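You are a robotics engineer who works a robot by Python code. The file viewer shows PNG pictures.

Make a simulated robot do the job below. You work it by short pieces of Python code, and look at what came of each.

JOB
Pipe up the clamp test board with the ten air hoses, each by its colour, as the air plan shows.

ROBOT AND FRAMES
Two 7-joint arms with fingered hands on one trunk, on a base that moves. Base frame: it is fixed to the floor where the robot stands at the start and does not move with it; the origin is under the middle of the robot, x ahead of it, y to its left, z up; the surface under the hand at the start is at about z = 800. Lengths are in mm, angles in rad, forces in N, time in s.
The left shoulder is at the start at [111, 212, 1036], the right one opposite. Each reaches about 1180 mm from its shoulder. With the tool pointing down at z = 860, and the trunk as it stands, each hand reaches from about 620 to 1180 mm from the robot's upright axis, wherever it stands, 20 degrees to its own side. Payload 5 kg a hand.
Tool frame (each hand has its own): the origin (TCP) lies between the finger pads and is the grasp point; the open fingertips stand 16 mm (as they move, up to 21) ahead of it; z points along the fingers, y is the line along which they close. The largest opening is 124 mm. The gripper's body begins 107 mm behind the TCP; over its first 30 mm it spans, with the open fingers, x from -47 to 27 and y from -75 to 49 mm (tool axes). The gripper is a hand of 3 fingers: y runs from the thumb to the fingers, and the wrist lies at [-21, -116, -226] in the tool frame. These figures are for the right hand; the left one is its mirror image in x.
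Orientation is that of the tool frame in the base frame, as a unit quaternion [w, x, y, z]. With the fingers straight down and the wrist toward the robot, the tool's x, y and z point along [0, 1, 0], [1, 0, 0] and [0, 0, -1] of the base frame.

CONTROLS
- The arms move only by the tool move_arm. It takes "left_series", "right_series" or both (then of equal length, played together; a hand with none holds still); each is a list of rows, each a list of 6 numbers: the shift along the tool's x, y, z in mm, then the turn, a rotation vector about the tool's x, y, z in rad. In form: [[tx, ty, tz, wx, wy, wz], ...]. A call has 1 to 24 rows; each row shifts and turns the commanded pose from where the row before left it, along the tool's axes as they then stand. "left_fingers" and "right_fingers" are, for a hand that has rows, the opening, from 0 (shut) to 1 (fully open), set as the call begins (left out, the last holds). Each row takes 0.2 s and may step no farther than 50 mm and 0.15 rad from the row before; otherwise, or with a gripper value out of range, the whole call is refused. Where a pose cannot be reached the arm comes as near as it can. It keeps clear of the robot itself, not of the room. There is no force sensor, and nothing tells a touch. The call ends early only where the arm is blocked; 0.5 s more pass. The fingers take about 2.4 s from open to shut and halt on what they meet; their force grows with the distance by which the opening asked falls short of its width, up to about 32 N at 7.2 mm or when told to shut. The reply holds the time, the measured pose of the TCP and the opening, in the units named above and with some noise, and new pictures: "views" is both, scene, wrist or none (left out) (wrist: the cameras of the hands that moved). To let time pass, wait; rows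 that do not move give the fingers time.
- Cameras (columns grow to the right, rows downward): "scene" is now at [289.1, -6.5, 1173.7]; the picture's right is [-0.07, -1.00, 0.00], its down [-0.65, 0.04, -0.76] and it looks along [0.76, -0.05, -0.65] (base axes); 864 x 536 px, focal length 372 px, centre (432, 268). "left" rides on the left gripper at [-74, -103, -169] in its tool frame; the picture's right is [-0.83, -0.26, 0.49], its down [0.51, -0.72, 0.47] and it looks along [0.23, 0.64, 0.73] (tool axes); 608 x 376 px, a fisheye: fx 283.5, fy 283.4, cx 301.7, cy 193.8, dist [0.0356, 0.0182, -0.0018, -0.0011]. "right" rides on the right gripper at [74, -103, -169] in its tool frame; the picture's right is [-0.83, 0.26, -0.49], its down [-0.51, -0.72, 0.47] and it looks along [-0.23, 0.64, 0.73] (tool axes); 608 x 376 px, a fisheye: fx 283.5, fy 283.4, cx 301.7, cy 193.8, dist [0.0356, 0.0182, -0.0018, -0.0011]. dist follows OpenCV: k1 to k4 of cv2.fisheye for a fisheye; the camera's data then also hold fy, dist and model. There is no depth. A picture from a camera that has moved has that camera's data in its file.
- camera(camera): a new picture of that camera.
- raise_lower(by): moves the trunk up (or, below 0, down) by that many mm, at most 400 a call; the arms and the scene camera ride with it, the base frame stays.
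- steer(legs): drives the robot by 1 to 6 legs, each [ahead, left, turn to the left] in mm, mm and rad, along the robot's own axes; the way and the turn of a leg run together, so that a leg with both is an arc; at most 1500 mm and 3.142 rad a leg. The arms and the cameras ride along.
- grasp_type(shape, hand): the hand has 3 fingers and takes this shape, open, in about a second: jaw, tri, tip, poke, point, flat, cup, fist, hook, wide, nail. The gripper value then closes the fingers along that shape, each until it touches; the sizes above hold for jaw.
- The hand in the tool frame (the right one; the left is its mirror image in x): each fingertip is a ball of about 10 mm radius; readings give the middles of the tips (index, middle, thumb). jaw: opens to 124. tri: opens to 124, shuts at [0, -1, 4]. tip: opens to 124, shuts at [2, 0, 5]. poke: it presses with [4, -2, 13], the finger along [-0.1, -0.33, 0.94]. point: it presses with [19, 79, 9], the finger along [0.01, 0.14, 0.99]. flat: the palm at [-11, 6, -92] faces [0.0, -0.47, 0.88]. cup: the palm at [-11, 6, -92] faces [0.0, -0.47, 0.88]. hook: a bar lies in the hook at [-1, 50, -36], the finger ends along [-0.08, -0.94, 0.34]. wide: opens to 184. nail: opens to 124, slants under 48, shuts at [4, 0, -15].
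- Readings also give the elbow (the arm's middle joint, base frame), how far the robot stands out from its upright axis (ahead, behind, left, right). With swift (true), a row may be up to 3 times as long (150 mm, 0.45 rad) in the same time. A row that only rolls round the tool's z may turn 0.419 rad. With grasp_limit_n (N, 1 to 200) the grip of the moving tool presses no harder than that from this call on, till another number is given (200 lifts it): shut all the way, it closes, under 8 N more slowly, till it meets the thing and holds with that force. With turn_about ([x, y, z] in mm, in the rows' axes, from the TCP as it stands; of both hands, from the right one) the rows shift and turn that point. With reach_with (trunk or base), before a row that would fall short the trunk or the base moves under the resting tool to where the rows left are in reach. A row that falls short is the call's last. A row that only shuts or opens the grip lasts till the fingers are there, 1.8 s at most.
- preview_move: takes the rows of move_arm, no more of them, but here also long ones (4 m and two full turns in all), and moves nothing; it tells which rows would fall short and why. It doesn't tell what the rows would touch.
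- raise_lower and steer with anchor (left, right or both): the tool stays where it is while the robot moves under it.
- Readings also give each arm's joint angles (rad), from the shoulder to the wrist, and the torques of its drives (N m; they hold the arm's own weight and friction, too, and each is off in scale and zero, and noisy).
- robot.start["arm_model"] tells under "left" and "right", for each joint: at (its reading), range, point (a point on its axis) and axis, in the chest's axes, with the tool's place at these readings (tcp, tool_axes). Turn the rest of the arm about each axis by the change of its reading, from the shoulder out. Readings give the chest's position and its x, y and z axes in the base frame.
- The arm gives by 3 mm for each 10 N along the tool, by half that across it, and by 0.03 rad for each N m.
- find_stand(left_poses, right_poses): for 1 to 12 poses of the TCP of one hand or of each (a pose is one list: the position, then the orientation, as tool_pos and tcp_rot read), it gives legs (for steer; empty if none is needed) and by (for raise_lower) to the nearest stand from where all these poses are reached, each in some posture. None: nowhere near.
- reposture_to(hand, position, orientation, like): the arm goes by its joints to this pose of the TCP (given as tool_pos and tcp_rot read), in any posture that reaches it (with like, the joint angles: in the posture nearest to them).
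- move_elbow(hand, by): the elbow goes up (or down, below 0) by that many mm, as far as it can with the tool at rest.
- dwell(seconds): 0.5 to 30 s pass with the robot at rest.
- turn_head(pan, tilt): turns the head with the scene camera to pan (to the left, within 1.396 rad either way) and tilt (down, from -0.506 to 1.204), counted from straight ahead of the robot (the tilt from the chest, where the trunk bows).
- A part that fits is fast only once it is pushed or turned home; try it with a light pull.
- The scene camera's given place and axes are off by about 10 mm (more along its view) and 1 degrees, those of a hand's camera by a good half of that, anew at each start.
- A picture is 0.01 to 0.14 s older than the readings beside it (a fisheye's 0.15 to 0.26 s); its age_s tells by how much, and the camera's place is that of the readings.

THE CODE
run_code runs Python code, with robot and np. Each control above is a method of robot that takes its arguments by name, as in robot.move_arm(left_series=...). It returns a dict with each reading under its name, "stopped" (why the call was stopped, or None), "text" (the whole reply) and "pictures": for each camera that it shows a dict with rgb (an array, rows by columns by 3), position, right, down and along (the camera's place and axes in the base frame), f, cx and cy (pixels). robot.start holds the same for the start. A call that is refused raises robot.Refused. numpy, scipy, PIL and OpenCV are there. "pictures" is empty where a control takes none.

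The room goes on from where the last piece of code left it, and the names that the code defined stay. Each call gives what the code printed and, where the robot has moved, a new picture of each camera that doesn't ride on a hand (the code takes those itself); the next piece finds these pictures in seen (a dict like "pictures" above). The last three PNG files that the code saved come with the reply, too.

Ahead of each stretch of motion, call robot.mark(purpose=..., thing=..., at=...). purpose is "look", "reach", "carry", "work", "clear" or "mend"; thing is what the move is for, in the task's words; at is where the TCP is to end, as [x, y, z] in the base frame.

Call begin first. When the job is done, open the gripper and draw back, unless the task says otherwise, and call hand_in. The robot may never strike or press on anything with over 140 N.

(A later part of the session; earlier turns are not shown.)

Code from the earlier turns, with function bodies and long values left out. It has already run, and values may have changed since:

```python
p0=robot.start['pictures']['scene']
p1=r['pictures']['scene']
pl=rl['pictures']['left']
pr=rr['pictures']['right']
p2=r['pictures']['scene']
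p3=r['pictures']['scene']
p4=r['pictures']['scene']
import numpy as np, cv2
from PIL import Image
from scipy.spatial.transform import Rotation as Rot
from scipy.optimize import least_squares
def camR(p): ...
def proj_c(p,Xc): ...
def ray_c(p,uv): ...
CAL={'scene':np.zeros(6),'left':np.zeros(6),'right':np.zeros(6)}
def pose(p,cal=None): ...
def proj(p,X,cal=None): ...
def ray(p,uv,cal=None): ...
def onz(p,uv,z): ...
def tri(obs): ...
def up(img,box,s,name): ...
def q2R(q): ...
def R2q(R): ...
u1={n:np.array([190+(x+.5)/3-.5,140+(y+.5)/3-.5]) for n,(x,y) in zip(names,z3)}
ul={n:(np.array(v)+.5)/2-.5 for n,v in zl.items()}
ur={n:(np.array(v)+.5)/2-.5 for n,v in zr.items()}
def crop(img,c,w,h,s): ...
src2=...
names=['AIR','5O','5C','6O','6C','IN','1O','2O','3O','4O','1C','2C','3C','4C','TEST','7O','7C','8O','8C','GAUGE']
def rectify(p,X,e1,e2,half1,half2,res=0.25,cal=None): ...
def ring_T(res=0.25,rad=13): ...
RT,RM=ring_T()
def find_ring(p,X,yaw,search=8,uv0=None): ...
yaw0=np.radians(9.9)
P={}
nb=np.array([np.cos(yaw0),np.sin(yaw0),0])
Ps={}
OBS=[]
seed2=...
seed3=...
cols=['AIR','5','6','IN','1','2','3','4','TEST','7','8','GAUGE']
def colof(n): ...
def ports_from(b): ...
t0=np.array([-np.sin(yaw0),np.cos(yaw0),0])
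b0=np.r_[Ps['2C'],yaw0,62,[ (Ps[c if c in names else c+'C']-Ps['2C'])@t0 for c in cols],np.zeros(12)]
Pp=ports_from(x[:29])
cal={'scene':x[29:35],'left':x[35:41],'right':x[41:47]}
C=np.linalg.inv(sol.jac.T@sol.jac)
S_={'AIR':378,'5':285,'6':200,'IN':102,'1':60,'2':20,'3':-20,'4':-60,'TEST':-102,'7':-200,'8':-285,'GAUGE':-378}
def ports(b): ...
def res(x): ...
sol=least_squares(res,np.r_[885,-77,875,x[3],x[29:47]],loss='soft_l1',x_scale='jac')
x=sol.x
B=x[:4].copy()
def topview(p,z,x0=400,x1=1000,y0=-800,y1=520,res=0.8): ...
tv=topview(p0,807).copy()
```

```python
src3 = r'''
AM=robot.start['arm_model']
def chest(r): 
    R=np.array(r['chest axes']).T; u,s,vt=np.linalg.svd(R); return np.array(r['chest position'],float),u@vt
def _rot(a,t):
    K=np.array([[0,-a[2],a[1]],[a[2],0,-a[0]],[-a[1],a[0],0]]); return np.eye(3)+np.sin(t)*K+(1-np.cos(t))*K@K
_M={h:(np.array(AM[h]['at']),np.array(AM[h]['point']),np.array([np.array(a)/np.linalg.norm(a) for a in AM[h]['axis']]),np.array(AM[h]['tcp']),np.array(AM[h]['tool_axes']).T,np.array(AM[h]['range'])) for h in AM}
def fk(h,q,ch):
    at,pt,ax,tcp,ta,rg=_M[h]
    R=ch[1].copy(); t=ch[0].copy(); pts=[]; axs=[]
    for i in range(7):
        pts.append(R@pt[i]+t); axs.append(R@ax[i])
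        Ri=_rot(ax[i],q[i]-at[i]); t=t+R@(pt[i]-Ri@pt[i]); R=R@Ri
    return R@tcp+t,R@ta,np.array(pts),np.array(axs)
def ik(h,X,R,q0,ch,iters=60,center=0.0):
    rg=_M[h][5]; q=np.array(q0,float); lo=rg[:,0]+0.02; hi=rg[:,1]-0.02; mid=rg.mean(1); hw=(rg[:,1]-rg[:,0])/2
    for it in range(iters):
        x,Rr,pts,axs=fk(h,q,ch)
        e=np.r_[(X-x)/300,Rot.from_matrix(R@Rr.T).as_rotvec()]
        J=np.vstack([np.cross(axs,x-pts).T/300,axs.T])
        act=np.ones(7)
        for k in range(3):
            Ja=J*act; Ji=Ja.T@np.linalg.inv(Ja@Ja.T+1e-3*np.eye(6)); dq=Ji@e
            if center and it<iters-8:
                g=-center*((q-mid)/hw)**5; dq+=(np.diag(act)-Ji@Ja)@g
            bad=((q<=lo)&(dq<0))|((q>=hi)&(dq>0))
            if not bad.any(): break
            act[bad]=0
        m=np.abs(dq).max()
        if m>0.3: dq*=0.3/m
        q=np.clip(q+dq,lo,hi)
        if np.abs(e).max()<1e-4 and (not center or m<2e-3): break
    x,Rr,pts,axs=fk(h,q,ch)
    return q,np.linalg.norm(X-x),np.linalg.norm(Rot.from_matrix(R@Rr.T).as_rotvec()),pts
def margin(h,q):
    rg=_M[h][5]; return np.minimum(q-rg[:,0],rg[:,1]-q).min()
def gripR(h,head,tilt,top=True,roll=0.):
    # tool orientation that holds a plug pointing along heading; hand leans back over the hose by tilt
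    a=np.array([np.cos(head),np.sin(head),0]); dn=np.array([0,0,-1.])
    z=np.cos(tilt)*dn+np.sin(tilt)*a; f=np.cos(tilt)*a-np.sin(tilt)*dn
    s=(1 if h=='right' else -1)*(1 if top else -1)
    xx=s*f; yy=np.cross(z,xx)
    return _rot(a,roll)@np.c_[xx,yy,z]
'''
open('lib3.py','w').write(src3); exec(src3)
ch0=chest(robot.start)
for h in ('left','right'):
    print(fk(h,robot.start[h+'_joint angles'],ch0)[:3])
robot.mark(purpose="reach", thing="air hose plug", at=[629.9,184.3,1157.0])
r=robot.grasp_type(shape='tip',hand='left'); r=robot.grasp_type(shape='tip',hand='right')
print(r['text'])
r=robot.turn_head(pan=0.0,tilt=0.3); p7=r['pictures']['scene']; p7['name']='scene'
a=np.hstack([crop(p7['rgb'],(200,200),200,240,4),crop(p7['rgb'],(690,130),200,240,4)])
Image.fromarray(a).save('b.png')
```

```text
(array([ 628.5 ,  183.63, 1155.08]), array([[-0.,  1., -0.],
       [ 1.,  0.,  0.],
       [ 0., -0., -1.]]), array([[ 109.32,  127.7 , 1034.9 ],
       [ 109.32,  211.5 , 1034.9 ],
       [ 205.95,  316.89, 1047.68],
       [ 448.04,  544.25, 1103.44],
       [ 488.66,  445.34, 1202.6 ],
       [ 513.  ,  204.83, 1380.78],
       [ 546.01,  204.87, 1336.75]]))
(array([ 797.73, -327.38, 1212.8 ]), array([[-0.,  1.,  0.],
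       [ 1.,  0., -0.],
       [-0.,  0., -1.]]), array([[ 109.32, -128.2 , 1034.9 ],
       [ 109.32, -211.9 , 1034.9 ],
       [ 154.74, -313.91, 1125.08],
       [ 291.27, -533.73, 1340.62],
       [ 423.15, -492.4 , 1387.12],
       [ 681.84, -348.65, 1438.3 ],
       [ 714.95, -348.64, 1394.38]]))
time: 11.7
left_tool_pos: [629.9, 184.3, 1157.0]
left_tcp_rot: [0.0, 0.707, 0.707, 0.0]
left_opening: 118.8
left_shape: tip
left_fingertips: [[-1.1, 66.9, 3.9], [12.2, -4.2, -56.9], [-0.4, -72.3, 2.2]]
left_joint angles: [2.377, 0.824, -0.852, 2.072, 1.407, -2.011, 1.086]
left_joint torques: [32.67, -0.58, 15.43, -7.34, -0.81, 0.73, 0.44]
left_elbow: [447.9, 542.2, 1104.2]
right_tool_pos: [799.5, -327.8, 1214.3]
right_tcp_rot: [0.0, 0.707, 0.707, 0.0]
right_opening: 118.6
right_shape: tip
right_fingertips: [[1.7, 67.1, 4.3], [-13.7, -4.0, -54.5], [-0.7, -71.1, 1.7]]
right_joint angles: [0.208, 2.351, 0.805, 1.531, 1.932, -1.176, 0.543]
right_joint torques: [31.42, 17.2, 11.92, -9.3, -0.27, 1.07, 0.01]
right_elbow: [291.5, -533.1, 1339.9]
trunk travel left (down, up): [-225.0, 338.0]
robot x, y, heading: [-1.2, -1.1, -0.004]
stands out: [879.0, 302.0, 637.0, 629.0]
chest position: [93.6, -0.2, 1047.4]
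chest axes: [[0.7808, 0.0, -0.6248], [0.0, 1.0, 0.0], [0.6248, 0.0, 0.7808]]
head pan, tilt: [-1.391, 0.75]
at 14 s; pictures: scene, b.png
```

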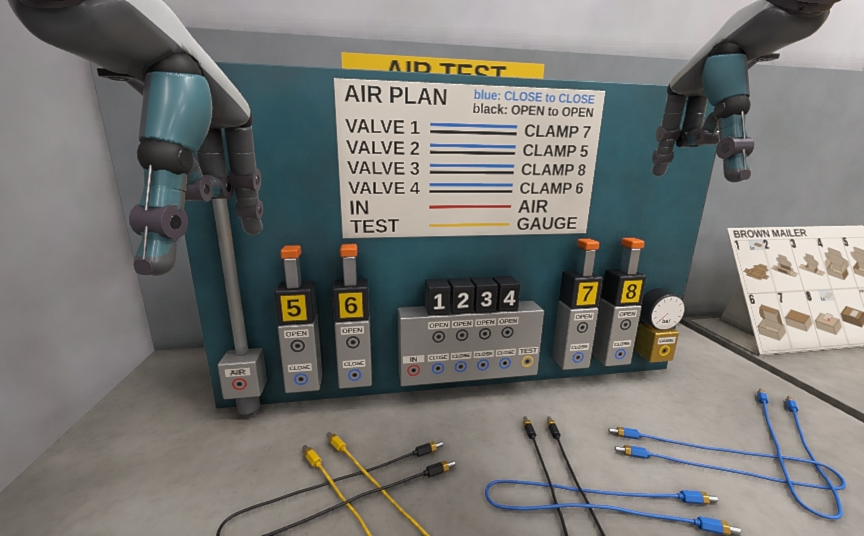

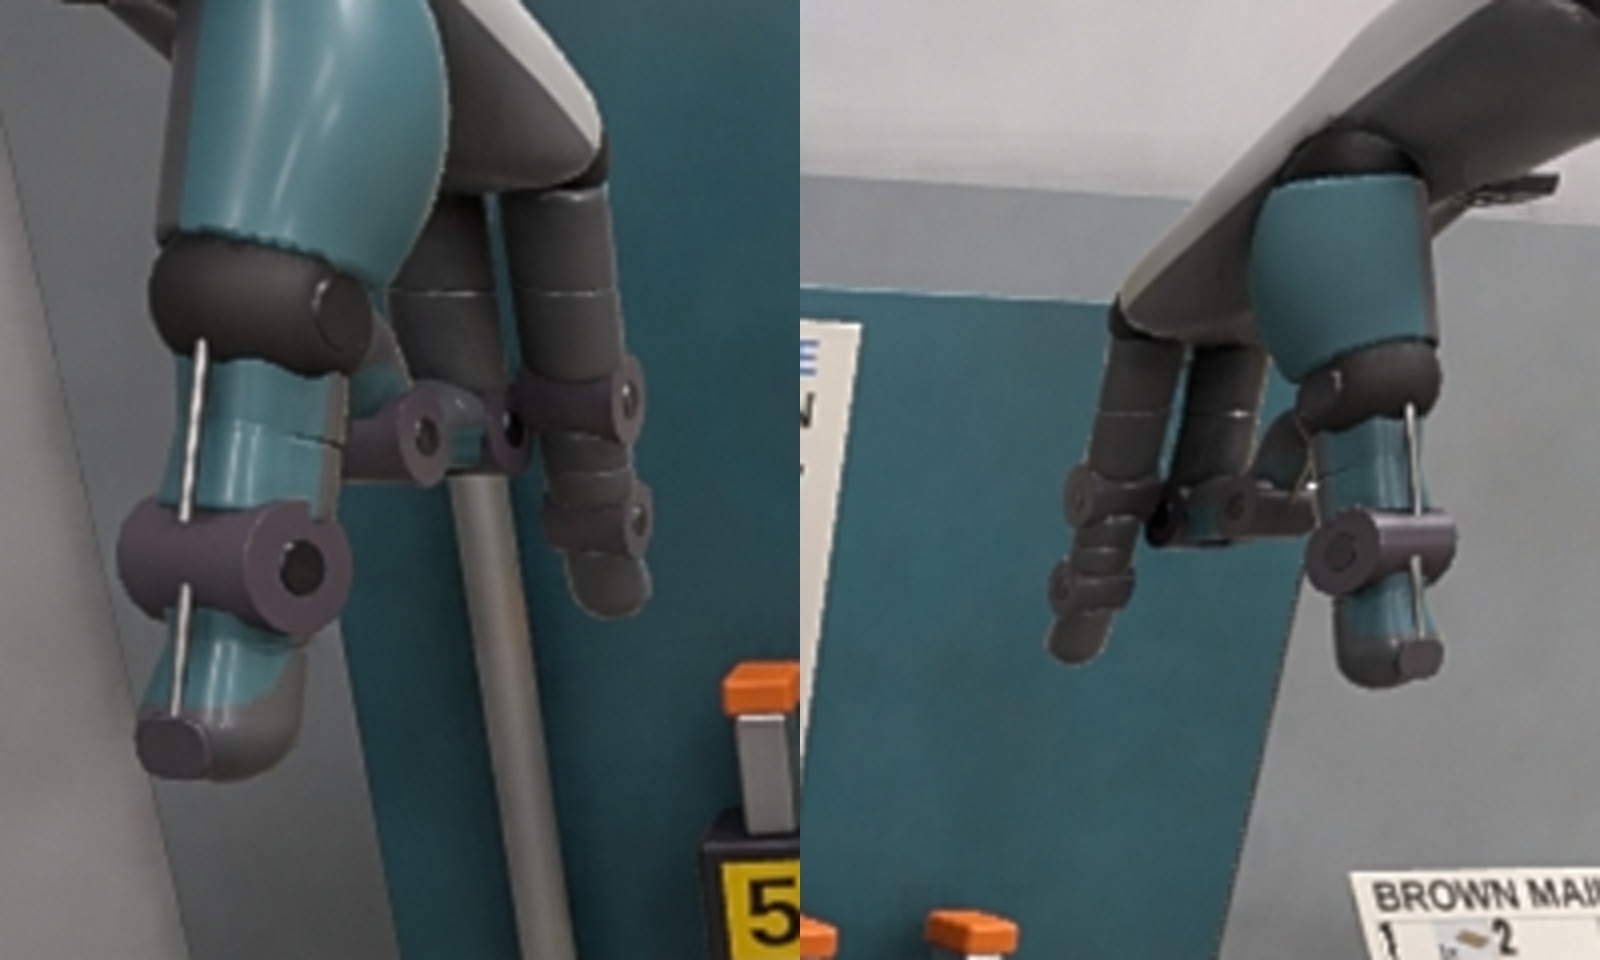

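```python
import time
def tvxy(u,v): return np.array([1000-v*0.8,520-u*0.8])
PL={'red1':((468,528),(510,536)),'red2':((460,579),(502,585)),'B1':((586,538),(545,541)),'B2':((586,591),(545,593)),
'G1':((1010,549),(965,557)),'G2':((1017,597),(976,606)),'D1':((1077,389),(1120,393)),'D2':((1074,436),(1114,445)),
'E1':((1058,245),(1014,238)),'E2':((1046,294),(1003,287)),'F1':((1420,128),(1446,93)),'F2':((1462,156),(1487,121)),
'C1':((856,243),(856,200)),'C2':((904,243),(905,200)),'A1':((643,293),(681,279)),'A2':((664,339),(703,324)),'Y1':((484,283),(460,251)),'Y2':((447,315),(424,286))}
PLUG={}
for k,(a,b) in PL.items():
    a=tvxy(*a); b=tvxy(*b); PLUG[k]=(np.r_[a,808],np.arctan2(b[1]-a[1],b[0]-a[0])); print(k,a,round(np.degrees(PLUG[k][1])),round(np.linalg.norm(b-a),1))
def stand(bx,by,th,dz=0):
    Rz=_rot(np.array([0,0,1.]),th); return Rz@ch0[0]+np.array([bx,by,dz]),Rz@ch0[1]
rng=np.random.default_rng(0)
def best_ik(h,X,R,ch,n=6,seeds=()):
    rg=_M[h][5]; out=[]
    for i in range(n):
        q0=seeds[i] if i<len(seeds) else rg[:,0]+(rg[:,1]-rg[:,0])*(0.15+0.7*rng.random(7))
        q,e,er,pts=ik(h,X,R,q0,ch,iters=50,center=0.15)
        if e<1 and er<0.01: out.append((margin(h,q),q,pts))
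    out.sort(key=lambda t:-t[0]); return out
t=time.time()
ch=stand(-150,-100,B[3],0); Pp=ports(B); nb=np.array([np.cos(B[3]),np.sin(B[3]),0])
for top in (True,False):
  for h in ('right','left'):
    print('==',h,'top' if top else 'back')
    for n in ('AIR','6C','2C','7C','GAUGE'):
        o=best_ik(h,Pp[n]-18*nb,gripR(h,B[3],np.radians(35),top),ch,n=8)
        print(n,[(round(m,2),q.round(1).tolist(),pts[3].round().tolist()) for m,q,pts in o[:1]])
print(time.time()-t)
```

```text
red1 [577.6 145.6] -101 34.2
red2 [536.8 152. ] -98 33.9
B1 [569.6  51.2] 94 32.9
B2 [527.2  51.2] 93 32.8
G1 [ 560.8 -288. ] 100 36.6
G2 [ 522.4 -293.6] 102 33.6
D1 [ 688.8 -341.6] -95 34.5
D2 [ 651.2 -339.2] -103 32.8
E1 [ 804.  -326.4] 81 35.6
E2 [ 764.8 -316.8] 81 34.9
F1 [ 897.6 -616. ] -37 34.9
F2 [ 875.2 -649.6] -36 34.4
C1 [ 805.6 -164.8] 0 34.4
C2 [ 805.6 -203.2] -1 34.4
A1 [765.6   5.6] -70 32.4
A2 [728.8 -11.2] -69 33.4
Y1 [773.6 132.8] 37 32.0
Y2 [748.  162.4] 38 29.6
== right top
AIR []
6C [(np.float64(0.09), [1.8, -0.3, -0.4, 1.0, -0.6, -1.9, 2.0], [377.0, -64.0, 861.0])]
2C [(np.float64(0.32), [2.4, 0.3, -1.8, 1.3, -2.2, 1.7, -0.4], [465.0, -341.0, 1100.0])]
7C [(np.float64(0.45), [2.4, 0.7, -1.8, 1.4, -2.3, 1.6, -0.6], [423.0, -498.0, 1081.0])]
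GAUGE [(np.float64(0.5), [2.0, 0.8, -1.2, 1.3, 0.5, -1.5, 2.1], [379.0, -568.0, 975.0])]
== left top
AIR [(np.float64(0.39), [2.4, 0.5, -1.8, 1.4, -2.2, 1.6, -0.5], [314.0, 399.0, 1098.0])]
6C [(np.float64(0.37), [2.5, 0.2, -1.9, 1.2, -2.0, 1.6, -0.4], [375.0, 258.0, 1131.0])]
2C [(np.float64(0.06), [1.9, -0.3, -0.6, 0.8, -0.4, -1.9, 2.2], [375.0, 17.0, 913.0])]
7C []
GAUGE []
== right back
AIR [(np.float64(0.39), [2.1, -0.0, -1.1, 0.9, 1.2, -1.0, -1.0], [453.0, -180.0, 964.0])]
6C [(np.float64(0.74), [2.1, 0.3, -1.2, 1.2, -1.7, 1.0, 2.1], [465.0, -345.0, 973.0])]
2C [(np.float64(0.91), [2.1, 0.6, -1.2, 1.3, -1.5, 1.0, 1.9], [436.0, -463.0, 973.0])]
7C [(np.float64(0.8), [2.0, 0.7, -0.9, 1.1, 1.7, -1.2, -1.6], [399.0, -533.0, 955.0])]
GAUGE [(np.float64(0.61), [2.2, 0.8, -1.3, 0.6, -1.0, 1.3, 1.1], [397.0, -548.0, 1027.0])]
== left back
AIR [(np.float64(0.81), [1.9, 0.6, -0.8, 1.2, -1.6, 1.2, 1.7], [264.0, 447.0, 926.0])]
6C [(np.float64(0.87), [2.0, 0.5, -1.0, 1.2, -1.7, 1.1, 2.0], [318.0, 383.0, 941.0])]
2C [(np.float64(0.62), [2.1, 0.2, -1.1, 1.1, 1.3, -1.0, -1.0], [376.0, 272.0, 966.0])]
7C [(np.float64(0.17), [2.4, -0.2, -1.8, 0.6, -1.2, 0.7, 2.1], [396.0, 56.0, 1080.0])]
GAUGE []
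1.6597750186920166
at 14 s; pictures: none, as the robot has not moved
```

```python
def score(h,X,R,ch,n=7):
    o=[t for t in best_ik(h,X,R,ch,n) if t[2][3][2]>920]
    return o[0][0] if o else -1
T=np.radians(38)
plr=['Y2','B2','G2','C1','E2','F2','D2']; pll=['red2','A2','D2','C2','Y1']
por=['6C','1C','4C','7C','GAUGE']; pol=['AIR','6C','IN','2C','4C']
print('            ',plr,por,'|',pll,pol)
t=time.time()
for bx,by,dz in ((-100,-100,0),(-200,-100,0),(-100,-100,120),(-200,-100,120),(-150,50,100),(-100,-300,100),(-200,-120,200)):
    ch=stand(bx,by,B[3],dz)
    a=[score('right',PLUG[k][0],gripR('right',PLUG[k][1],T),ch) for k in plr]+[score('right',Pp[k]-18*nb,gripR('right',B[3],T),ch) for k in por]
    b=[score('left',PLUG[k][0],gripR('left',PLUG[k][1],T),ch) for k in pll]+[score('left',Pp[k]-18*nb,gripR('left',B[3],T),ch) for k in pol]
    print((bx,by,dz),np.array(a),np.array(b))
print(time.time()-t)
```

```text
['Y2', 'B2', 'G2', 'C1', 'E2', 'F2', 'D2'] ['6C', '1C', '4C', '7C', 'GAUGE'] | ['red2', 'A2', 'D2', 'C2', 'Y1'] ['AIR', '6C', 'IN', '2C', '4C']
(-100, -100, 0) [-1.    0.17  0.21  0.23  0.65  0.11  0.02 -1.    0.02 -1.    0.37  0.02] [ 0.39  0.07 -1.    0.17  0.08  0.34  0.3   0.29 -1.    0.14]
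(-200, -100, 0) [0.53 0.17 0.45 0.34 0.87 0.47 0.06 0.32 0.43 0.46 0.57 0.53] [ 0.65 -1.    0.5   0.03  0.19 -1.    0.41  0.32  0.03 -1.  ]
(-100, -100, 120) [ 0.42  0.16  0.29  0.02  0.72  0.44  0.05  0.36  0.4  -1.    0.43  0.33] [ 0.47  0.27  0.58 -1.    0.13  0.43  0.37  0.34  0.06  0.02]
(-200, -100, 120) [-1.   -1.    0.52 -1.    0.91  0.46  0.02  0.3   0.32  0.59 -1.    0.29] [ 0.72 -1.    0.48 -1.    0.1  -1.   -1.    0.1  -1.   -1.  ]
(-150, 50, 100) [-1.    0.02  0.58  0.4   1.02  0.57  0.13 -1.    0.18  0.14  0.59  0.36] [ 0.25 -1.    0.24 -1.   -1.    0.39 -1.    0.11 -1.   -1.  ]
(-100, -300, 100) [ 0.12  0.11  0.19  0.28  0.33  0.02  0.03 -1.    0.18  0.4   0.17  0.5 ] [ 0.73  0.73  0.71 -1.    0.02  0.38  0.48 -1.    0.39  0.38]
(-200, -120, 200) [-1.    0.06  0.59 -1.    1.1  -1.    0.09  0.06  0.5   0.45  0.54  0.75] [ 0.82  0.86  0.48 -1.    0.19  0.52  0.49  0.28 -1.   -1.  ]
10.721160411834717
at 14 s; pictures: none, as the robot has not moved
```

```python
src4 = r'''
def fkv(h,Q,ch):
    at,pt,ax,tcp,ta,rg=_M[h]; N=len(Q)
    R=np.tile(ch[1],(N,1,1)); t=np.tile(ch[0],(N,1)); pts=np.zeros((N,7,3)); axs=np.zeros((N,7,3))
    for i in range(7):
        pts[:,i]=R@pt[i]+t; axs[:,i]=R@ax[i]; a=ax[i]
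        K=np.array([[0,-a[2],a[1]],[a[2],0,-a[0]],[-a[1],a[0],0]]); d=Q[:,i]-at[i]
        Ri=np.eye(3)+np.sin(d)[:,None,None]*K+(1-np.cos(d))[:,None,None]*(K@K)
        t=t+np.einsum('nij,nj->ni',R,pt[i]-Ri@pt[i]); R=R@Ri
    return R@tcp+t,R@ta,pts,axs
def ikv(h,X,R,ch,N=150,Q=None,iters=30):
    rg=_M[h][5]; lo=rg[:,0]+0.01; hi=rg[:,1]-0.01
    if Q is None: Q=lo+(hi-lo)*(0.05+0.9*np.random.rand(N,7))
    for it in range(iters):
        x,Rr,pts,axs=fkv(h,Q,ch)
        e=np.c_[(X-x)/300,Rot.from_matrix(R@Rr.transpose(0,2,1)).as_rotvec()]
        J=np.concatenate([np.cross(axs,x[:,None]-pts)/300,axs],2).transpose(0,2,1)
        dq=np.einsum('nji,nj->ni',J,np.linalg.solve(J@J.transpose(0,2,1)+(1e-2 if it<15 else 1e-4)*np.eye(6),e[...,None])[...,0])
        m=np.abs(dq).max(1,keepdims=True); Q=np.clip(Q+dq*np.minimum(1,0.6/np.maximum(m,1e-9)),lo,hi)
    x,Rr,pts,axs=fkv(h,Q,ch)
    ok=(np.linalg.norm(X-x,axis=1)<1)&(np.linalg.norm(Rot.from_matrix(R@Rr.transpose(0,2,1)).as_rotvec(),axis=1)<0.01)
    Q=Q[ok]; pts=pts[ok]; m=np.minimum(Q-rg[:,0],rg[:,1]-Q).min(1) if len(Q) else np.zeros(0)
    return Q,m,pts
'''
open('lib4.py','w').write(src4); exec(src4)
def score(h,X,R,ch,zmin=930):
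    Q,m,pts=ikv(h,X,R,ch,200); k=pts[:,3,2]>zmin
    return m[k].max() if k.any() else -1
print('            ',plr,por,'|',pll,pol)
t=time.time()
for bx,by,dz in ((-100,-100,0),(-200,-100,0),(-100,-100,120),(-200,-100,120),(-150,50,100),(-150,-300,100),(-200,-120,200)):
    ch=stand(bx,by,B[3],dz)
    a=[score('right',PLUG[k][0],gripR('right',PLUG[k][1],T),ch) for k in plr]+[score('right',Pp[k]-18*nb,gripR('right',B[3],T),ch) for k in por]
    b=[score('left',PLUG[k][0],gripR('left',PLUG[k][1],T),ch) for k in pll]+[score('left',Pp[k]-18*nb,gripR('left',B[3],T),ch) for k in pol]
    print((bx,by,dz),np.array(a),np.array(b))
print(time.time()-t)
```

```text
['Y2', 'B2', 'G2', 'C1', 'E2', 'F2', 'D2'] ['6C', '1C', '4C', '7C', 'GAUGE'] | ['red2', 'A2', 'D2', 'C2', 'Y1'] ['AIR', '6C', 'IN', '2C', '4C']
(-100, -100, 0) [0.49 0.17 0.21 0.3  0.65 0.39 0.09 0.36 0.29 0.4  0.43 0.56] [0.39 0.62 0.59 0.2  0.23 0.36 0.39 0.3  0.3  0.16]
(-200, -100, 0) [0.45 0.4  0.45 0.37 0.95 0.52 0.13 0.33 0.42 0.51 0.5  0.64] [ 0.65  0.92  0.5   0.04  0.26  0.51  0.46  0.33  0.07 -1.  ]
(-100, -100, 120) [0.46 0.25 0.29 0.34 0.72 0.41 0.1  0.37 0.45 0.47 0.49 0.59] [0.47 0.69 0.58 0.19 0.3  0.48 0.44 0.43 0.31 0.14]
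(-200, -100, 120) [0.52 0.47 0.52 0.29 1.02 0.46 0.18 0.31 0.54 0.53 0.54 0.74] [ 0.72  0.92  0.48 -1.    0.32  0.58  0.5   0.31 -1.   -1.  ]
(-150, 50, 100) [0.44 0.25 0.58 0.43 1.02 0.57 0.24 0.43 0.48 0.52 0.57 0.84] [ 0.48  0.75  0.24 -1.    0.18  0.46  0.3   0.11 -1.   -1.  ]
(-150, -300, 100) [ 0.11  0.62  0.31  0.39  0.79  0.34  0.06 -1.    0.19  0.44  0.53  0.56] [0.85 0.88 0.85 0.47 0.12 0.56 0.53 0.51 0.5  0.42]
(-200, -120, 200) [ 0.48  0.57  0.59  0.5   1.1  -1.    0.14  0.19  0.47  0.47  0.58  0.77] [ 0.82  0.9   0.49 -1.    0.34  0.52  0.47  0.31 -1.   -1.  ]
6.096373796463013
at 14 s; pictures: none, as the robot has not moved
```

```python
def score2(h,X,R,ch,sg,zmin=940):
    Q,m,pts=ikv(h,X,R,ch,300); k=(pts[:,3,2]>zmin)&(Q[:,5]*sg>0)
    if not k.any(): return -1,None,None
    i=np.argmax(np.where(k,m,-1)); return m[i],Q[i],pts[i,3]
T=np.radians(45)
ch=stand(-170,-170,B[3],100)
for h,pk,po in (('right',plr,por),('left',pll,pol)):
    print('==',h)
    for k in pk+po:
        X,hd=(PLUG[k] if k in PLUG else (Pp[k]-18*nb,B[3]))
        s=k
        for sg in (-1,1):
            m,q,e=score2(h,X,gripR(h,hd,T),ch,sg)
            s+=' | %.2f %s %s'%(m,None if q is None else q.round(1).tolist(),None if e is None else e.round().astype(int).tolist())
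        print(s)
```

```text
== right
Y2 | 0.45 [1.8, 0.0, -1.4, 1.3, 0.2, -1.5, 2.5] [408, -279, 954] | 0.34 [2.4, -0.1, -2.2, 1.3, -2.3, 1.2, -0.1] [430, -225, 1171]
B2 | 0.46 [1.8, 0.7, -1.4, 2.1, 0.4, -0.9, 2.0] [364, -568, 951] | 0.11 [1.9, 0.7, -1.5, 2.1, -2.7, 0.9, -1.0] [379, -569, 987]
G2 | 0.42 [0.9, 1.2, -0.4, 2.1, 1.4, -0.7, 0.7] [112, -779, 943] | 0.42 [-0.2, 2.1, 0.2, 2.1, 1.7, 0.2, 0.9] [253, -725, 1274]
C1 | 0.12 [1.8, 0.4, -1.3, 1.4, 0.2, -1.9, 2.8] [412, -434, 957] | 0.33 [2.3, 0.3, -2.0, 1.4, -2.3, 1.7, 0.0] [449, -415, 1123]
E2 | 0.88 [1.4, 1.0, -0.8, 1.6, 1.1, -0.7, 1.1] [246, -704, 940] | 0.86 [1.7, 1.1, -1.3, 1.6, -2.0, 0.5, -1.9] [265, -723, 1019]
F2 | 0.27 [1.8, 0.7, -1.0, 0.9, 0.2, -1.7, 2.7] [373, -570, 974] | 0.48 [2.2, 0.7, -2.1, 0.9, -2.2, 1.5, -0.1] [404, -569, 1114]
D2 | 0.03 [2.3, -0.3, 2.4, 0.9, -2.8, -1.8, -2.7] [408, -163, 1152] | 0.09 [2.4, -0.3, 2.5, 0.9, 0.3, 1.8, 0.4] [410, -168, 1157]
6C | 0.21 [2.1, -0.2, -1.6, 0.7, 0.5, -1.6, 2.8] [404, -165, 1066] | 0.21 [2.1, -0.2, -1.6, 0.7, -2.6, 1.6, -0.4] [404, -165, 1065]
1C | 0.28 [2.0, 0.1, -1.4, 1.1, 0.4, -1.7, 2.7] [438, -313, 1033] | 0.48 [2.3, 0.1, -2.0, 1.1, -2.2, 1.5, -0.1] [445, -290, 1163]
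4C | 0.32 [2.0, 0.3, -1.4, 1.3, 0.4, -1.7, 2.7] [436, -418, 1027] | 0.52 [2.3, 0.3, -2.0, 1.3, -2.3, 1.5, -0.2] [449, -399, 1163]
7C | 0.41 [1.9, 0.5, -1.2, 1.3, 0.3, -1.6, 2.5] [405, -512, 994] | 0.43 [2.3, 0.5, -1.9, 1.3, -2.4, 1.4, -0.3] [428, -508, 1149]
GAUGE | 0.62 [1.8, 0.7, -1.1, 1.3, 0.3, -1.4, 2.4] [364, -603, 999] | 0.46 [2.4, 0.7, -2.1, 1.3, -2.4, 1.2, -0.4] [390, -593, 1174]
== left
red2 | 0.75 [1.8, 1.1, -1.3, 1.8, 2.0, -0.6, 0.2] [43, 504, 1033] | 0.44 [-0.6, 2.1, 0.7, 1.8, -0.1, 0.3, 2.5] [106, 487, 1195]
A2 | 0.88 [2.0, 0.7, -1.6, 1.6, 0.7, -0.6, 1.9] [230, 395, 1038] | 0.46 [1.8, 0.7, -1.3, 1.6, -2.4, 0.7, -1.5] [209, 383, 960]
D2 | 0.68 [2.0, 0.3, -1.6, 1.5, 1.1, -0.5, 1.2] [333, 224, 1001] | 0.68 [2.0, 0.3, -1.6, 1.5, -2.0, 0.5, -1.9] [333, 224, 1001]
C2 | 0.27 [1.9, -0.1, -1.4, 1.0, 0.2, -1.7, 2.7] [353, 32, 967] | 0.27 [2.1, -0.1, -1.7, 1.0, -2.6, 1.7, -0.2] [375, 36, 1049]
Y1 | 0.04 [2.3, 0.1, -2.2, 1.1, 1.2, -1.7, -3.0] [373, 156, 1148] | 0.32 [2.3, 0.1, -2.2, 1.1, -2.0, 1.7, 0.2] [373, 156, 1149]
AIR | 0.44 [1.9, 0.6, -1.3, 1.3, 0.3, -1.6, 2.5] [259, 353, 1010] | 0.47 [2.4, 0.5, -2.1, 1.3, -2.3, 1.3, -0.2] [288, 340, 1183]
6C | 0.32 [2.0, 0.3, -1.4, 1.2, 0.4, -1.7, 2.7] [332, 246, 1030] | 0.53 [2.4, 0.3, -2.0, 1.2, -2.3, 1.5, -0.2] [351, 227, 1171]
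IN | 0.26 [1.9, 0.1, -1.3, 1.1, 0.2, -1.7, 2.6] [352, 155, 995] | 0.48 [2.4, 0.1, -2.1, 1.1, -2.2, 1.5, -0.1] [375, 141, 1172]
2C | 0.28 [2.0, -0.0, -1.4, 0.9, 0.3, -1.7, 2.7] [370, 81, 1026] | 0.37 [2.2, -0.0, -1.8, 0.9, -2.5, 1.6, -0.3] [381, 83, 1098]
4C | 0.17 [2.1, -0.2, -1.6, 0.7, 0.5, -1.6, 2.8] [374, -14, 1070] | 0.17 [2.1, -0.2, -1.6, 0.7, -2.6, 1.6, -0.4] [374, -14, 1067]
at 14 s; pictures: none, as the robot has not moved
```

```python
src5 = r'''
from scipy.interpolate import CubicSpline, PchipInterpolator
from scipy.spatial.transform import RotationSpline, Slerp
LAST=[None]
def upd(r): LAST[0]=r; return r
def tool(h,r=None):
    r=r or LAST[0]; return np.array(r[h+'_tool_pos'],float),q2R(r[h+'_tcp_rot'])
def path(start,wps,step=42,rstep=0.125,ease=True,nmin=2,n=None):
    # wps: list of (pos,R); smooth path through them, sampled into rows
    P=np.array([start[0]]+[w[0] for w in wps],float); Rs=Rot.from_matrix(np.array([start[1]]+[w[1] for w in wps]))
    seg=np.maximum(np.maximum(np.linalg.norm(np.diff(P,axis=0),axis=1)/step,(Rs[:-1].inv()*Rs[1:]).magnitude()/rstep),1e-3)
    u=np.r_[0,np.cumsum(seg)]
    U=np.linspace(0,u[-1],600)
    if len(P)>2:
        PP=PchipInterpolator(u,P)(U)
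    else: PP=P[0]+(P[1]-P[0])*(U/u[-1])[:,None]
    RR=Slerp(u,Rs)(np.clip(U,0,u[-1]))
    ds=np.maximum(np.linalg.norm(np.diff(PP,axis=0),axis=1)/step,(RR[:-1].inv()*RR[1:]).magnitude()/rstep)+1e-9
    s=np.r_[0,np.cumsum(ds)]
    if n is None: n=max(nmin,int(np.ceil(s[-1]+(1.3 if ease else 0))))
    w=np.ones(n)
    if ease and n>=4: w[0]=0.6; w[-1]=0.35; w[-2]=0.75
    c=np.cumsum(w)/w.sum()*s[-1]
    Uc=np.clip(np.interp(c,s,U),0,u[-1])
    pos=np.array([np.interp(Uc,U,PP[:,k]) for k in range(3)]).T
    return list(zip(pos,Slerp(u,Rs)(Uc).as_matrix()))
def rows_of(start,poses):
    x,R=start; rows=[]
    for p,Q in poses:
        rows.append([float(v) for v in np.r_[R.T@(p-x),Rot.from_matrix(R.T@Q).as_rotvec()]]); x,R=p,Q
    return rows
def preview(h,wps,**k):
    st=tool(h); rows=rows_of(st,path(st,wps,**k))
    if len(rows)>24: rows=rows_of(st,path(st,wps,n=24))
    return robot.preview_move(**{h+'_series':rows})['text']
def go(h,wps,fingers=None,views=None,extra=0,grasp_limit_n=None,**k):
    st=tool(h); rows=rows_of(st,path(st,wps,**k))+[[0.]*6]*extra
    while rows:
        n=len(rows) if len(rows)<=24 else (len(rows)+1)//2 if len(rows)<=48 else 24
        a={h+'_series':rows[:n]}; rows=rows[n:]
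        if fingers is not None: a[h+'_fingers']=float(fingers)
        if grasp_limit_n is not None: a['grasp_limit_n']=grasp_limit_n
        if views and not rows: a['views']=views
        r=upd(robot.move_arm(**a))
        if r['stopped']: print('STOPPED',r['stopped']); break
    x,R=tool(h)
    print(h,'at',x,'err',(x-wps[-1][0]).round(1),'rot err %.3f'%Rot.from_matrix(R.T@wps[-1][1]).magnitude(),'open',r[h+'_opening'],'q',np.array(r[h+'_joint angles']).round(2),'elbow',r[h+'_elbow'])
    return r
def cam(c):
    r=robot.camera(camera=c); p=r['pictures'][c]; p['name']=c; p['r']={k:v for k,v in r.items() if k!='pictures'}
    if 'left_tool_pos' in r: upd(r)
    return p
def bframe():
    n=np.array([np.cos(B[3]),np.sin(B[3]),0]); t=np.array([-np.sin(B[3]),np.cos(B[3]),0]); return n,t
def bw(d,s,z):
    n,t=bframe(); X=B[:3]+d*n+s*t; X[2]=z; return X
def wb(X):
    n,t=bframe(); return np.array([(X-B[:3])@n,(X-B[:3])@t,X[2]])
RZ=lambda a:_rot(np.array([0,0,1.]),a)
RDOWN=np.array([[0,1,0],[1,0,0],[0,0,-1.]]).T
'''
open('lib5.py','w').write(src5); exec(src5)
pl2=cam('left'); print(pl2['r'].keys())
nb,tb=bframe()
CAMT={}
for h,p in (('left',pl),('right',pr)):
    x,R=tool(h,robot.start); CAMT[h]=(R.T@(p['position']-x),R.T@camR(p)); print(CAMT[h])
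def virt(h,X,R):
    p=dict(pl if h=='left' else pr); p['position']=X+R@CAMT[h][0]; Rc=R@CAMT[h][1]; p['right'],p['down'],p['along']=Rc.T; return p
Rl=_rot(tb,np.radians(12))@RZ(np.radians(-58))@RDOWN
Xl=bw(65,640,1120)-Rl@CAMT['left'][0]
print('tcp',Xl,wb(Xl),'wrist',wb(Xl+Rl@np.array([21,-116,-226])))
box=np.array([[a,b,c] for a in (-31,47) for b in (-83,60) for c in (-159,13)]); print('max d',max(wb(Xl+Rl@v)[0] for v in box),'min s',min(wb(Xl+Rl@v)[1] for v in box))
v=virt('left',Xl,Rl); im=pl2['rgb'].copy()
for d in (60,150,250):
    for s in range(-440,441,110):
        u=proj(v,bw(d,s,800))[0]; cv2.circle(im,(int(u[0]),int(u[1])),2,(255,0,255),-1)
Image.fromarray(im).save('a.png')
print(preview('left',[(np.array([720,430,1080.]),RZ(np.radians(-30))@RDOWN),(Xl,Rl)]))
```

```text
dict_keys(['stopped', 'text', 'taken'])
(array([ -73.9, -103.5, -167.6]), array([[-0.83,  0.51,  0.23],
       [-0.26, -0.72,  0.64],
       [ 0.49,  0.47,  0.73]]))
(array([  75.7, -102.5, -167.7]), array([[-0.83, -0.51, -0.23],
       [ 0.26, -0.72,  0.64],
       [-0.49,  0.47,  0.73]]))
tcp [927.68 510.59 933.57] [135.97 573.13 933.57] wrist [ 158.02  688.23 1159.93]
max d 234.1171724688716 min s 505.81201512538706
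Traceback (most recent call last):
  File "code19", line 80, in <module>
    print(preview('left',[(np.array([720,430,1080.]),RZ(np.radians(-30))@RDOWN),(Xl,Rl)]))
          ~~~~~~~^^^^^^^^^^^^^^^^^^^^^^^^^^^^^^^^^^^^^^^^^^^^^^^^^^^^^^^^^^^^^^^^^^^^^^^^
TypeError: 'NoneType' object is not subscriptable
at 14 s; pictures: a.png
```

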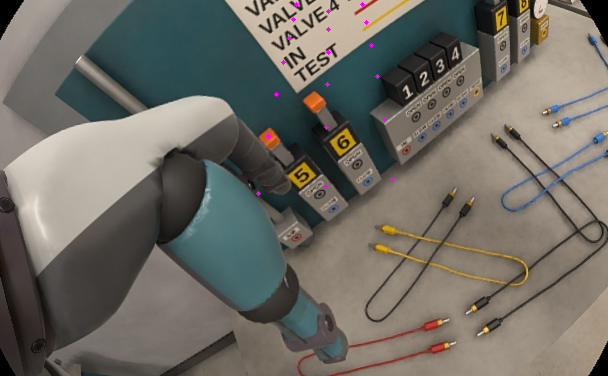

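```python
upd(r)
Rl=_rot(nb,np.radians(-12))@_rot(tb,np.radians(7))@RZ(np.radians(-62))@RDOWN
Xl=bw(52,690,1130)-Rl@CAMT['left'][0]
print('tcp',Xl,wb(Xl),'wrist',wb(Xl+Rl@np.array([21,-116,-226])))
print('max d',max(wb(Xl+Rl@v)[0] for v in box),'min s',min(wb(Xl+Rl@v)[1] for v in box))
v=virt('left',Xl,Rl); im=pl2['rgb'].copy()
for d in (60,150,250):
    for s in range(-440,441,110):
        u=proj(v,bw(d,s,800))[0]; cv2.circle(im,(int(u[0]),int(u[1])),2,(255,0,255),-1)
Image.fromarray(im).save('a.png')
W=[(np.array([730,430,1080.]),RZ(np.radians(-30))@RDOWN),(Xl,Rl)]
print(preview('left',W))
```

```text
tcp [924.66 517.23 970.41] [134.05 580.17 970.41] wrist [ 144.32  741.29 1167.66]
max d 216.7482539711609 min s 512.420340467713
left hand would fall short: row 14 (row 14: the arm is stretched; short by 10.0 mm and 0.017 rad; no clear posture reaches the last pose from here; it does with the base 100.0 mm ahead and 0.0 to the left; it does with the tool turned by [0.244, -0.454, 0.087] rad about the base axes; with reach_with the robot looks for a place from which the rows are in reach)
left fingertips at the last pose, as now bent (base frame): [[955.0, 457.0, 977.0], [939.0, 539.0, 1022.0], [891.0, 579.0, 957.0]]
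at 14 s; pictures: scene, a.png
```

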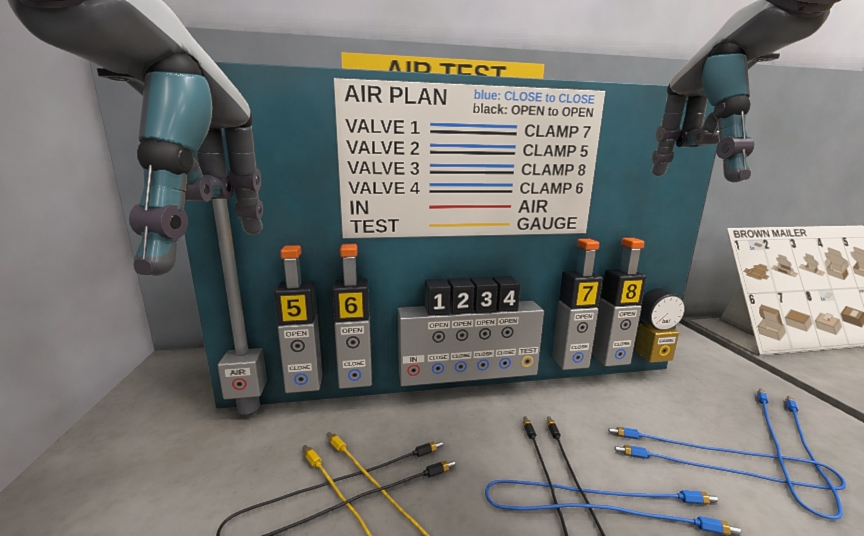

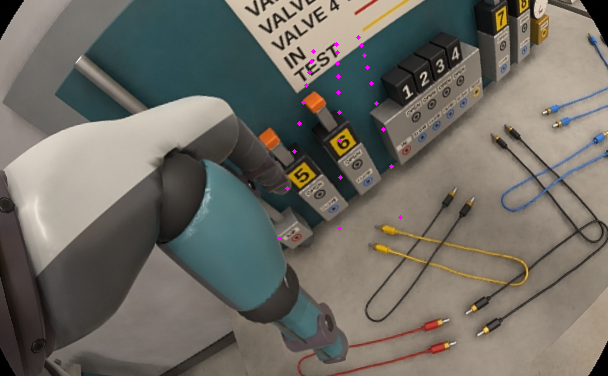

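```python
Rl=_rot(nb,np.radians(-6))@_rot(tb,np.radians(3))@RZ(np.radians(-56))@RDOWN
Xl=bw(50,630,1110)-Rl@CAMT['left'][0]
print('tcp',Xl,wb(Xl),'wrist',wb(Xl+Rl@np.array([21,-116,-226])))
print('max d',max(wb(Xl+Rl@v)[0] for v in box),'min s',min(wb(Xl+Rl@v)[1] for v in box))
v=virt('left',Xl,Rl); print(proj(v,[bw(d,s,800) for d in (60,250) for s in (-440,0,440)]))
W=[(np.array([740,435,1060.]),RZ(np.radians(-30))@RDOWN),(Xl,Rl)]
print([wb(p).round() for p,_ in path(tool('left'),W)])
print(preview('left',W))
```

```text
tcp [946.88 489.46 944.39] [151.52 549.19 944.39] wrist [ 133.89  686.46 1158.45]
max d 227.5528850391733 min s 480.75657143304966
[[384.08  -6.53]
 [398.64  44.37]
 [429.07 207.78]
 [334.18   9.61]
 [322.98  66.  ]
 [292.1  223.85]]
[array([-204.,  321., 1152.]), array([-191.,  358., 1143.]), array([-176.,  393., 1133.]), array([-158.,  427., 1121.]), array([-138.,  458., 1109.]), array([-115.,  487., 1094.]), array([ -88.,  512., 1078.]), array([ -59.,  530., 1058.]), array([ -27.,  541., 1038.]), array([   7.,  549., 1019.]), array([  42.,  553., 1001.]), array([ 78., 555., 982.]), array([113., 554., 964.]), array([139., 551., 951.]), array([152., 549., 944.])]
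every row is in reach
left fingertips at the last pose, as now bent (base frame): [[983.0, 432.0, 945.0], [957.0, 506.0, 999.0], [907.0, 548.0, 937.0]]
at 14 s; pictures: scene
```

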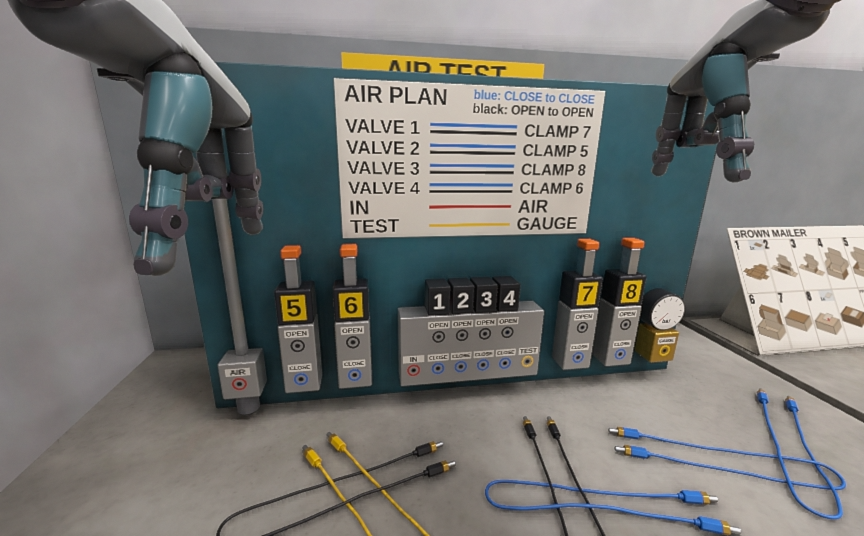

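```python
Rl=_rot(nb,np.radians(-11))@_rot(tb,np.radians(4))@RZ(np.radians(-56))@RDOWN
Xl=bw(48,630,1100)-Rl@CAMT['left'][0]
W=[(np.array([735,430,1060.]),RZ(np.radians(-30))@RDOWN),(Xl,Rl)]
t=preview('left',W); print(t, wb(Xl), max(wb(Xl+Rl@v)[0] for v in box))
if t.startswith('every'):
    robot.mark(purpose="look", thing="tenth air hose, behind the test board", at=Xl.tolist())
    r=go('left',W,fingers=0.2)
    print(r['left_fingertips'])
    pk=cam('left'); up(pk['rgb'],(0,0,608,376),2.5,'a.png')
```

```text
every row is in reach
left fingertips at the last pose, as now bent (base frame): [[981.0, 417.0, 946.0], [955.0, 495.0, 993.0], [904.0, 532.0, 927.0]] [146.48 534.73 940.35] 225.21314890123554
left at [943.8 473.5 938. ] err [-0.4 -0.9 -2.3] rot err 0.002 open 22.8 q [ 2.2   0.7  -0.96  0.56  1.82 -1.61 -1.03] elbow [495.3, 500.7, 1039.8]
[[-2.5, 22.5, 5.5], [13.6, -3.8, -56.6], [-0.8, -23.0, 4.6]]
at 17 s; pictures: scene, a.png
```

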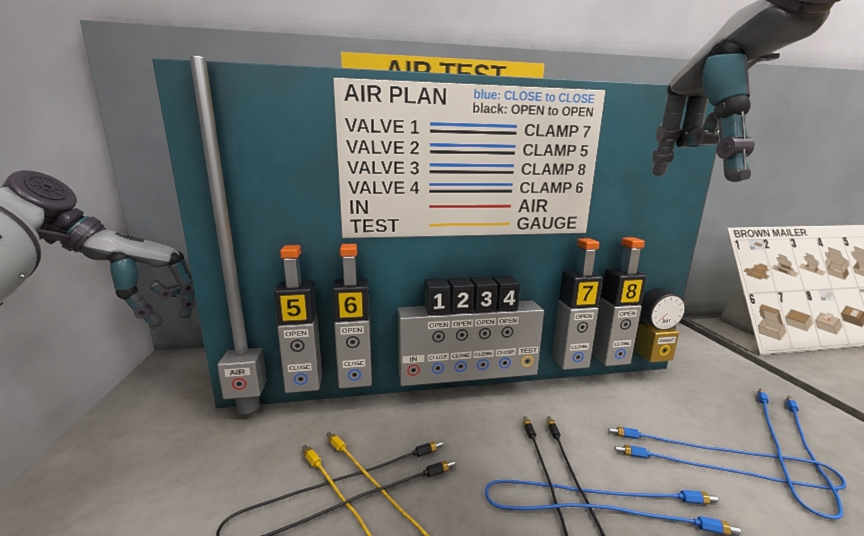

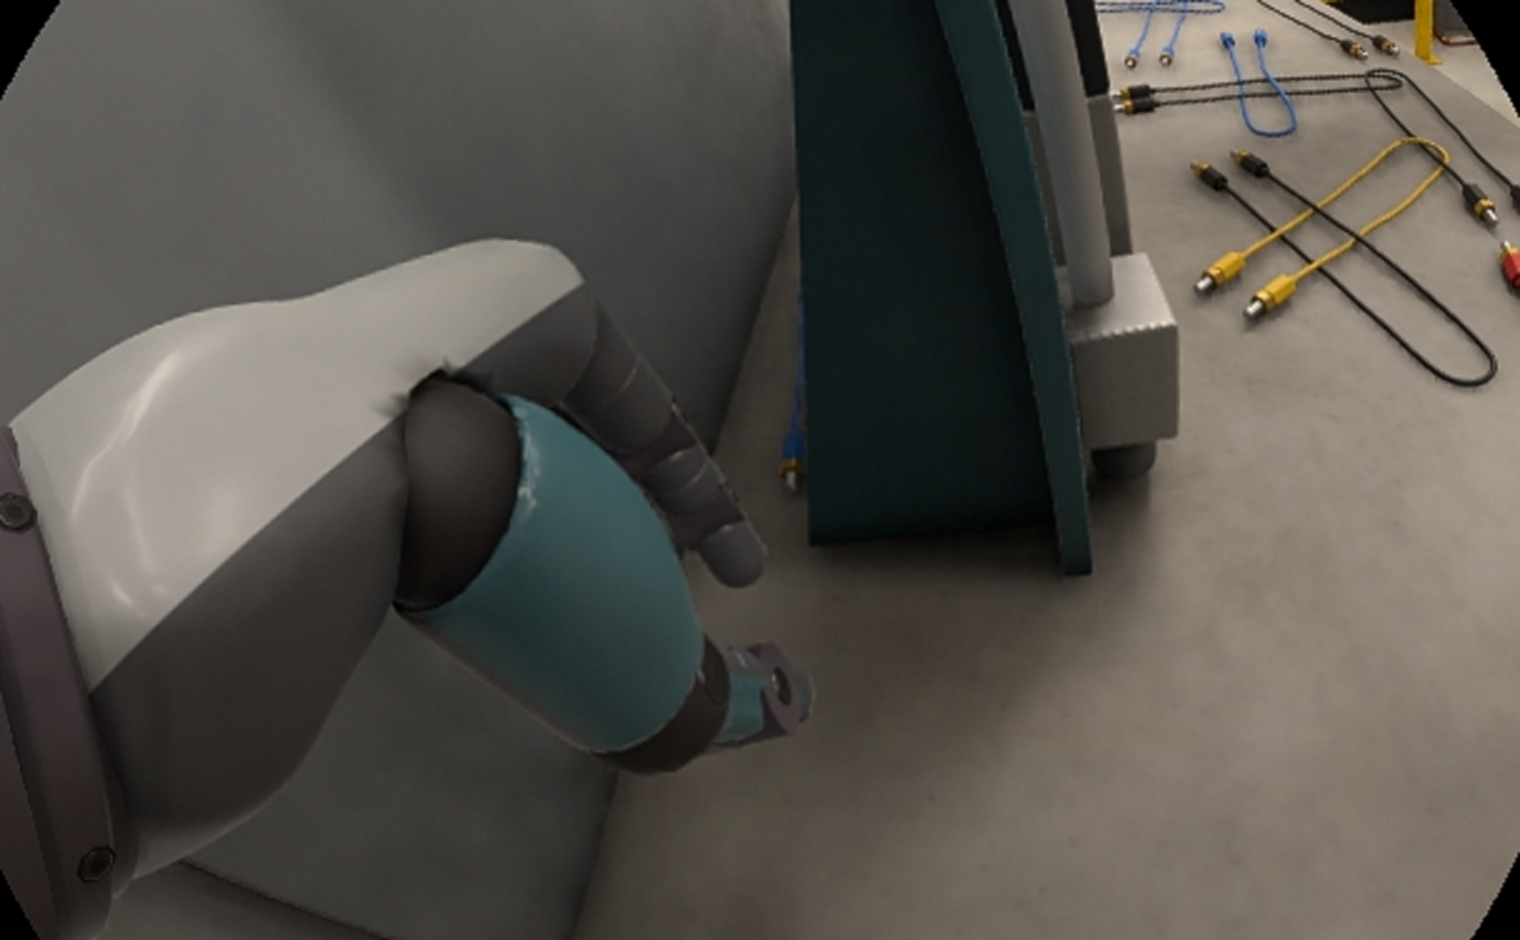

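```python
def f25(u,v): return ((u+.5)/2.5-.5,(v+.5)/2.5-.5)
for nm,uv,z in (('tip',(793,490),807),('nut',(792,468),807),('back',(794,430),807),('hose',(801,310),802),('brace rear',(811,546),800),('brace front',(1055,530),800),('board back',(1061,576),800),('board front',(1092,574),800),('panel',(718,452),800),('panel2',(795,200),800),('panel3',(616,775),800)):
    X=onz(pk,[f25(*uv)],z)[0]; print(nm,X.round(),wb(X).round())
print(wb(pose(pk)[0]))
im=pk['rgb'].astype(np.float32); im=np.clip((im/255)**0.6*255,0,255).astype(np.uint8)
up(im,(270,40,450,250),6,'a.png')
```

```text
tip [1034.  318.  807.] [210. 366. 807.]
nut [1040.  301.  807.] [213. 348. 807.]
back [1049.  268.  807.] [217. 314. 807.]
hose [1091.  128.  802.] [236. 169. 802.]
brace rear [1014.  353.  800.] [195. 404. 800.]
brace front [881. 339. 800.] [ 63. 411. 800.]
board back [876. 366. 800.] [ 62. 439. 800.]
board front [861. 365. 800.] [ 47. 440. 800.]
panel [1108.  279.  800.] [276. 315. 800.]
panel2 [1165.  -83.  800.] [275. -51. 800.]
panel3 [1077.  503.  800.] [283. 541. 800.]
[  53.39  629.69 1093.33]
at 17 s; pictures: a.png
```

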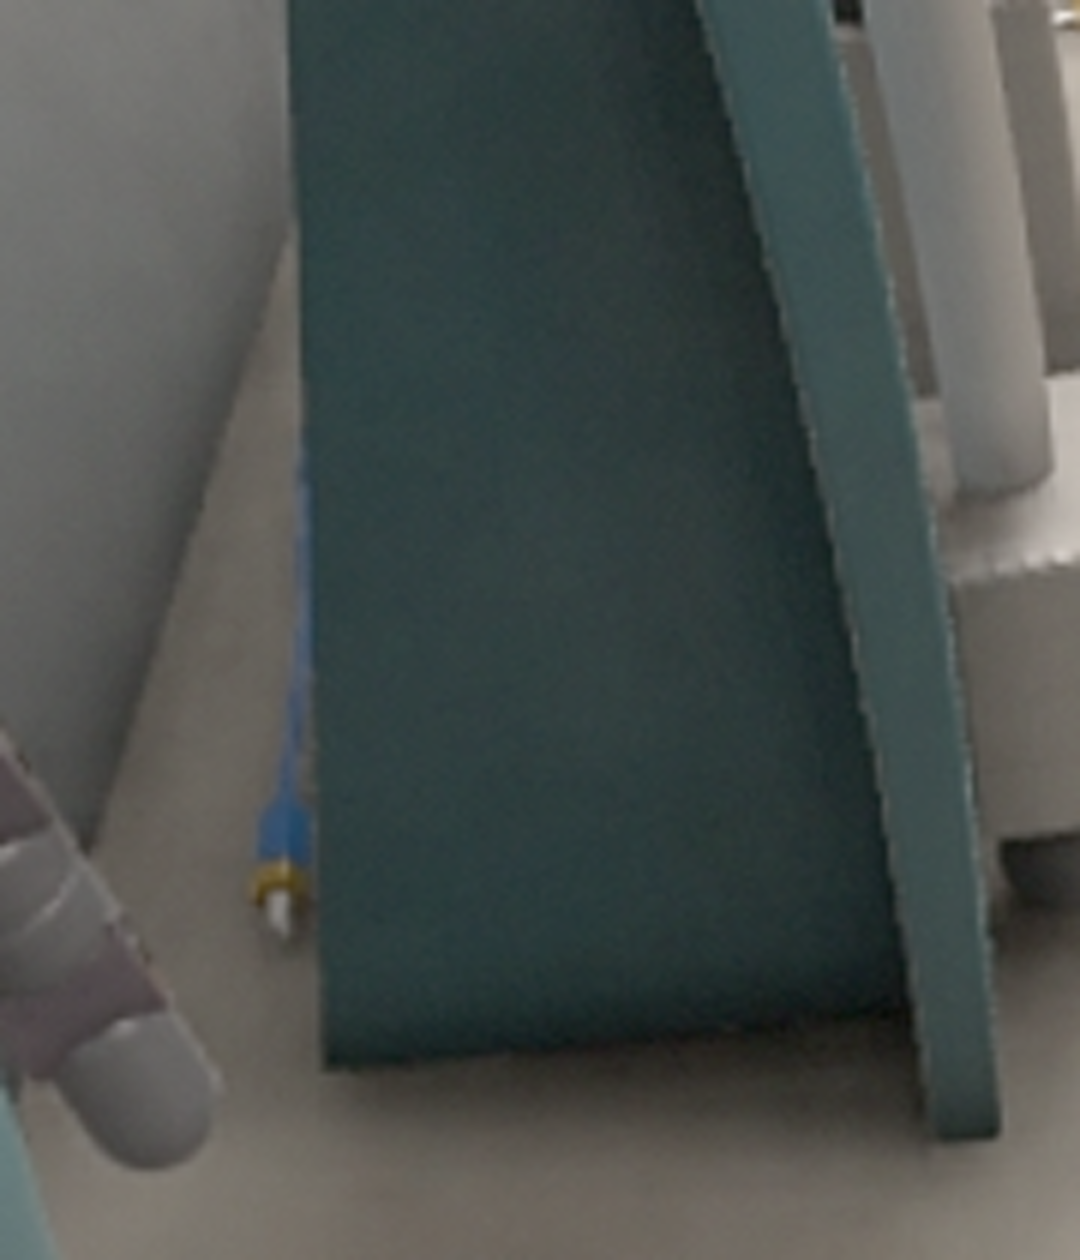

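```python
def onplane(p,uv,X0,n):
    o,d=ray(p,uv); return o+d*(((X0-o)@n)/(d@n))[:,None]
for uv in ((811,546),(806,400),(799,210),(794,100),(790,2)):
    print('brace edge',wb(onplane(pk,[f25(*uv)],bw(0,407,0),tb)[0]).round())
for uv in ((1061,576),(1030,330),(940,2)):
    print('board back edge',wb(onplane(pk,[f25(*uv)],bw(0,438,0),tb)[0]).round())
ps=seen['scene']; ps['name']='scene'
print('board top-left',wb(onplane(ps,[(153,59)],bw(47,0,0),nb)[0]),'panel top-left',wb(onplane(ps,[(81,20)],bw(276,0,0),nb)[0]),'panel bottom-left',wb(onz(ps,[(152,349)],800)[0]))
print('table FL',wb(onz(p3,[(188,291)],800)[0]),'FR',wb(onz(p2,[(698,200)],800)[0]))
print('wall base',[wb(X).round() for X in onz(p3,[(128,172),(200,203),(253,234)],0)],'leg of left bench',wb(onz(p3,[(210,242)],0)[0]).round(),wb(onz(p4,[(484,227)],0)[0]).round())
print('our leg',wb(onz(p3,[(338,470)],0)[0]).round())
print('left bench front edge',[wb(X).round() for X in onz(p4,[(180,91),(370,78)],800)])
```

```text
brace edge [193. 407. 804.]
brace edge [157. 407. 907.]
brace edge [126. 407. 993.]
brace edge [ 112.  407. 1031.]
brace edge [ 101.  407. 1061.]
board back edge [ 62. 438. 799.]
board back edge [ 58. 438. 946.]
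board back edge [  59.  438. 1054.]
board top-left [  47.    437.9  1338.25] panel top-left [ 276.    643.89 1437.09] panel bottom-left [284.46 655.35 800.  ]
table FL [-421.33  643.39  800.  ] FR [-419.31 -646.15  800.  ]
wall base [array([ 399., 2606.,    0.]), array([ 366., 1996.,    0.]), array([ 299., 1570.,    0.])] leg of left bench [ 168. 1706.    0.] [ 174. 1690.    0.]
our leg [-379.  601.    0.]
left bench front edge [array([-937., 1622.,  800.]), array([-380., 1586.,  800.])]
at 17 s; pictures: none, as the robot has not moved
```

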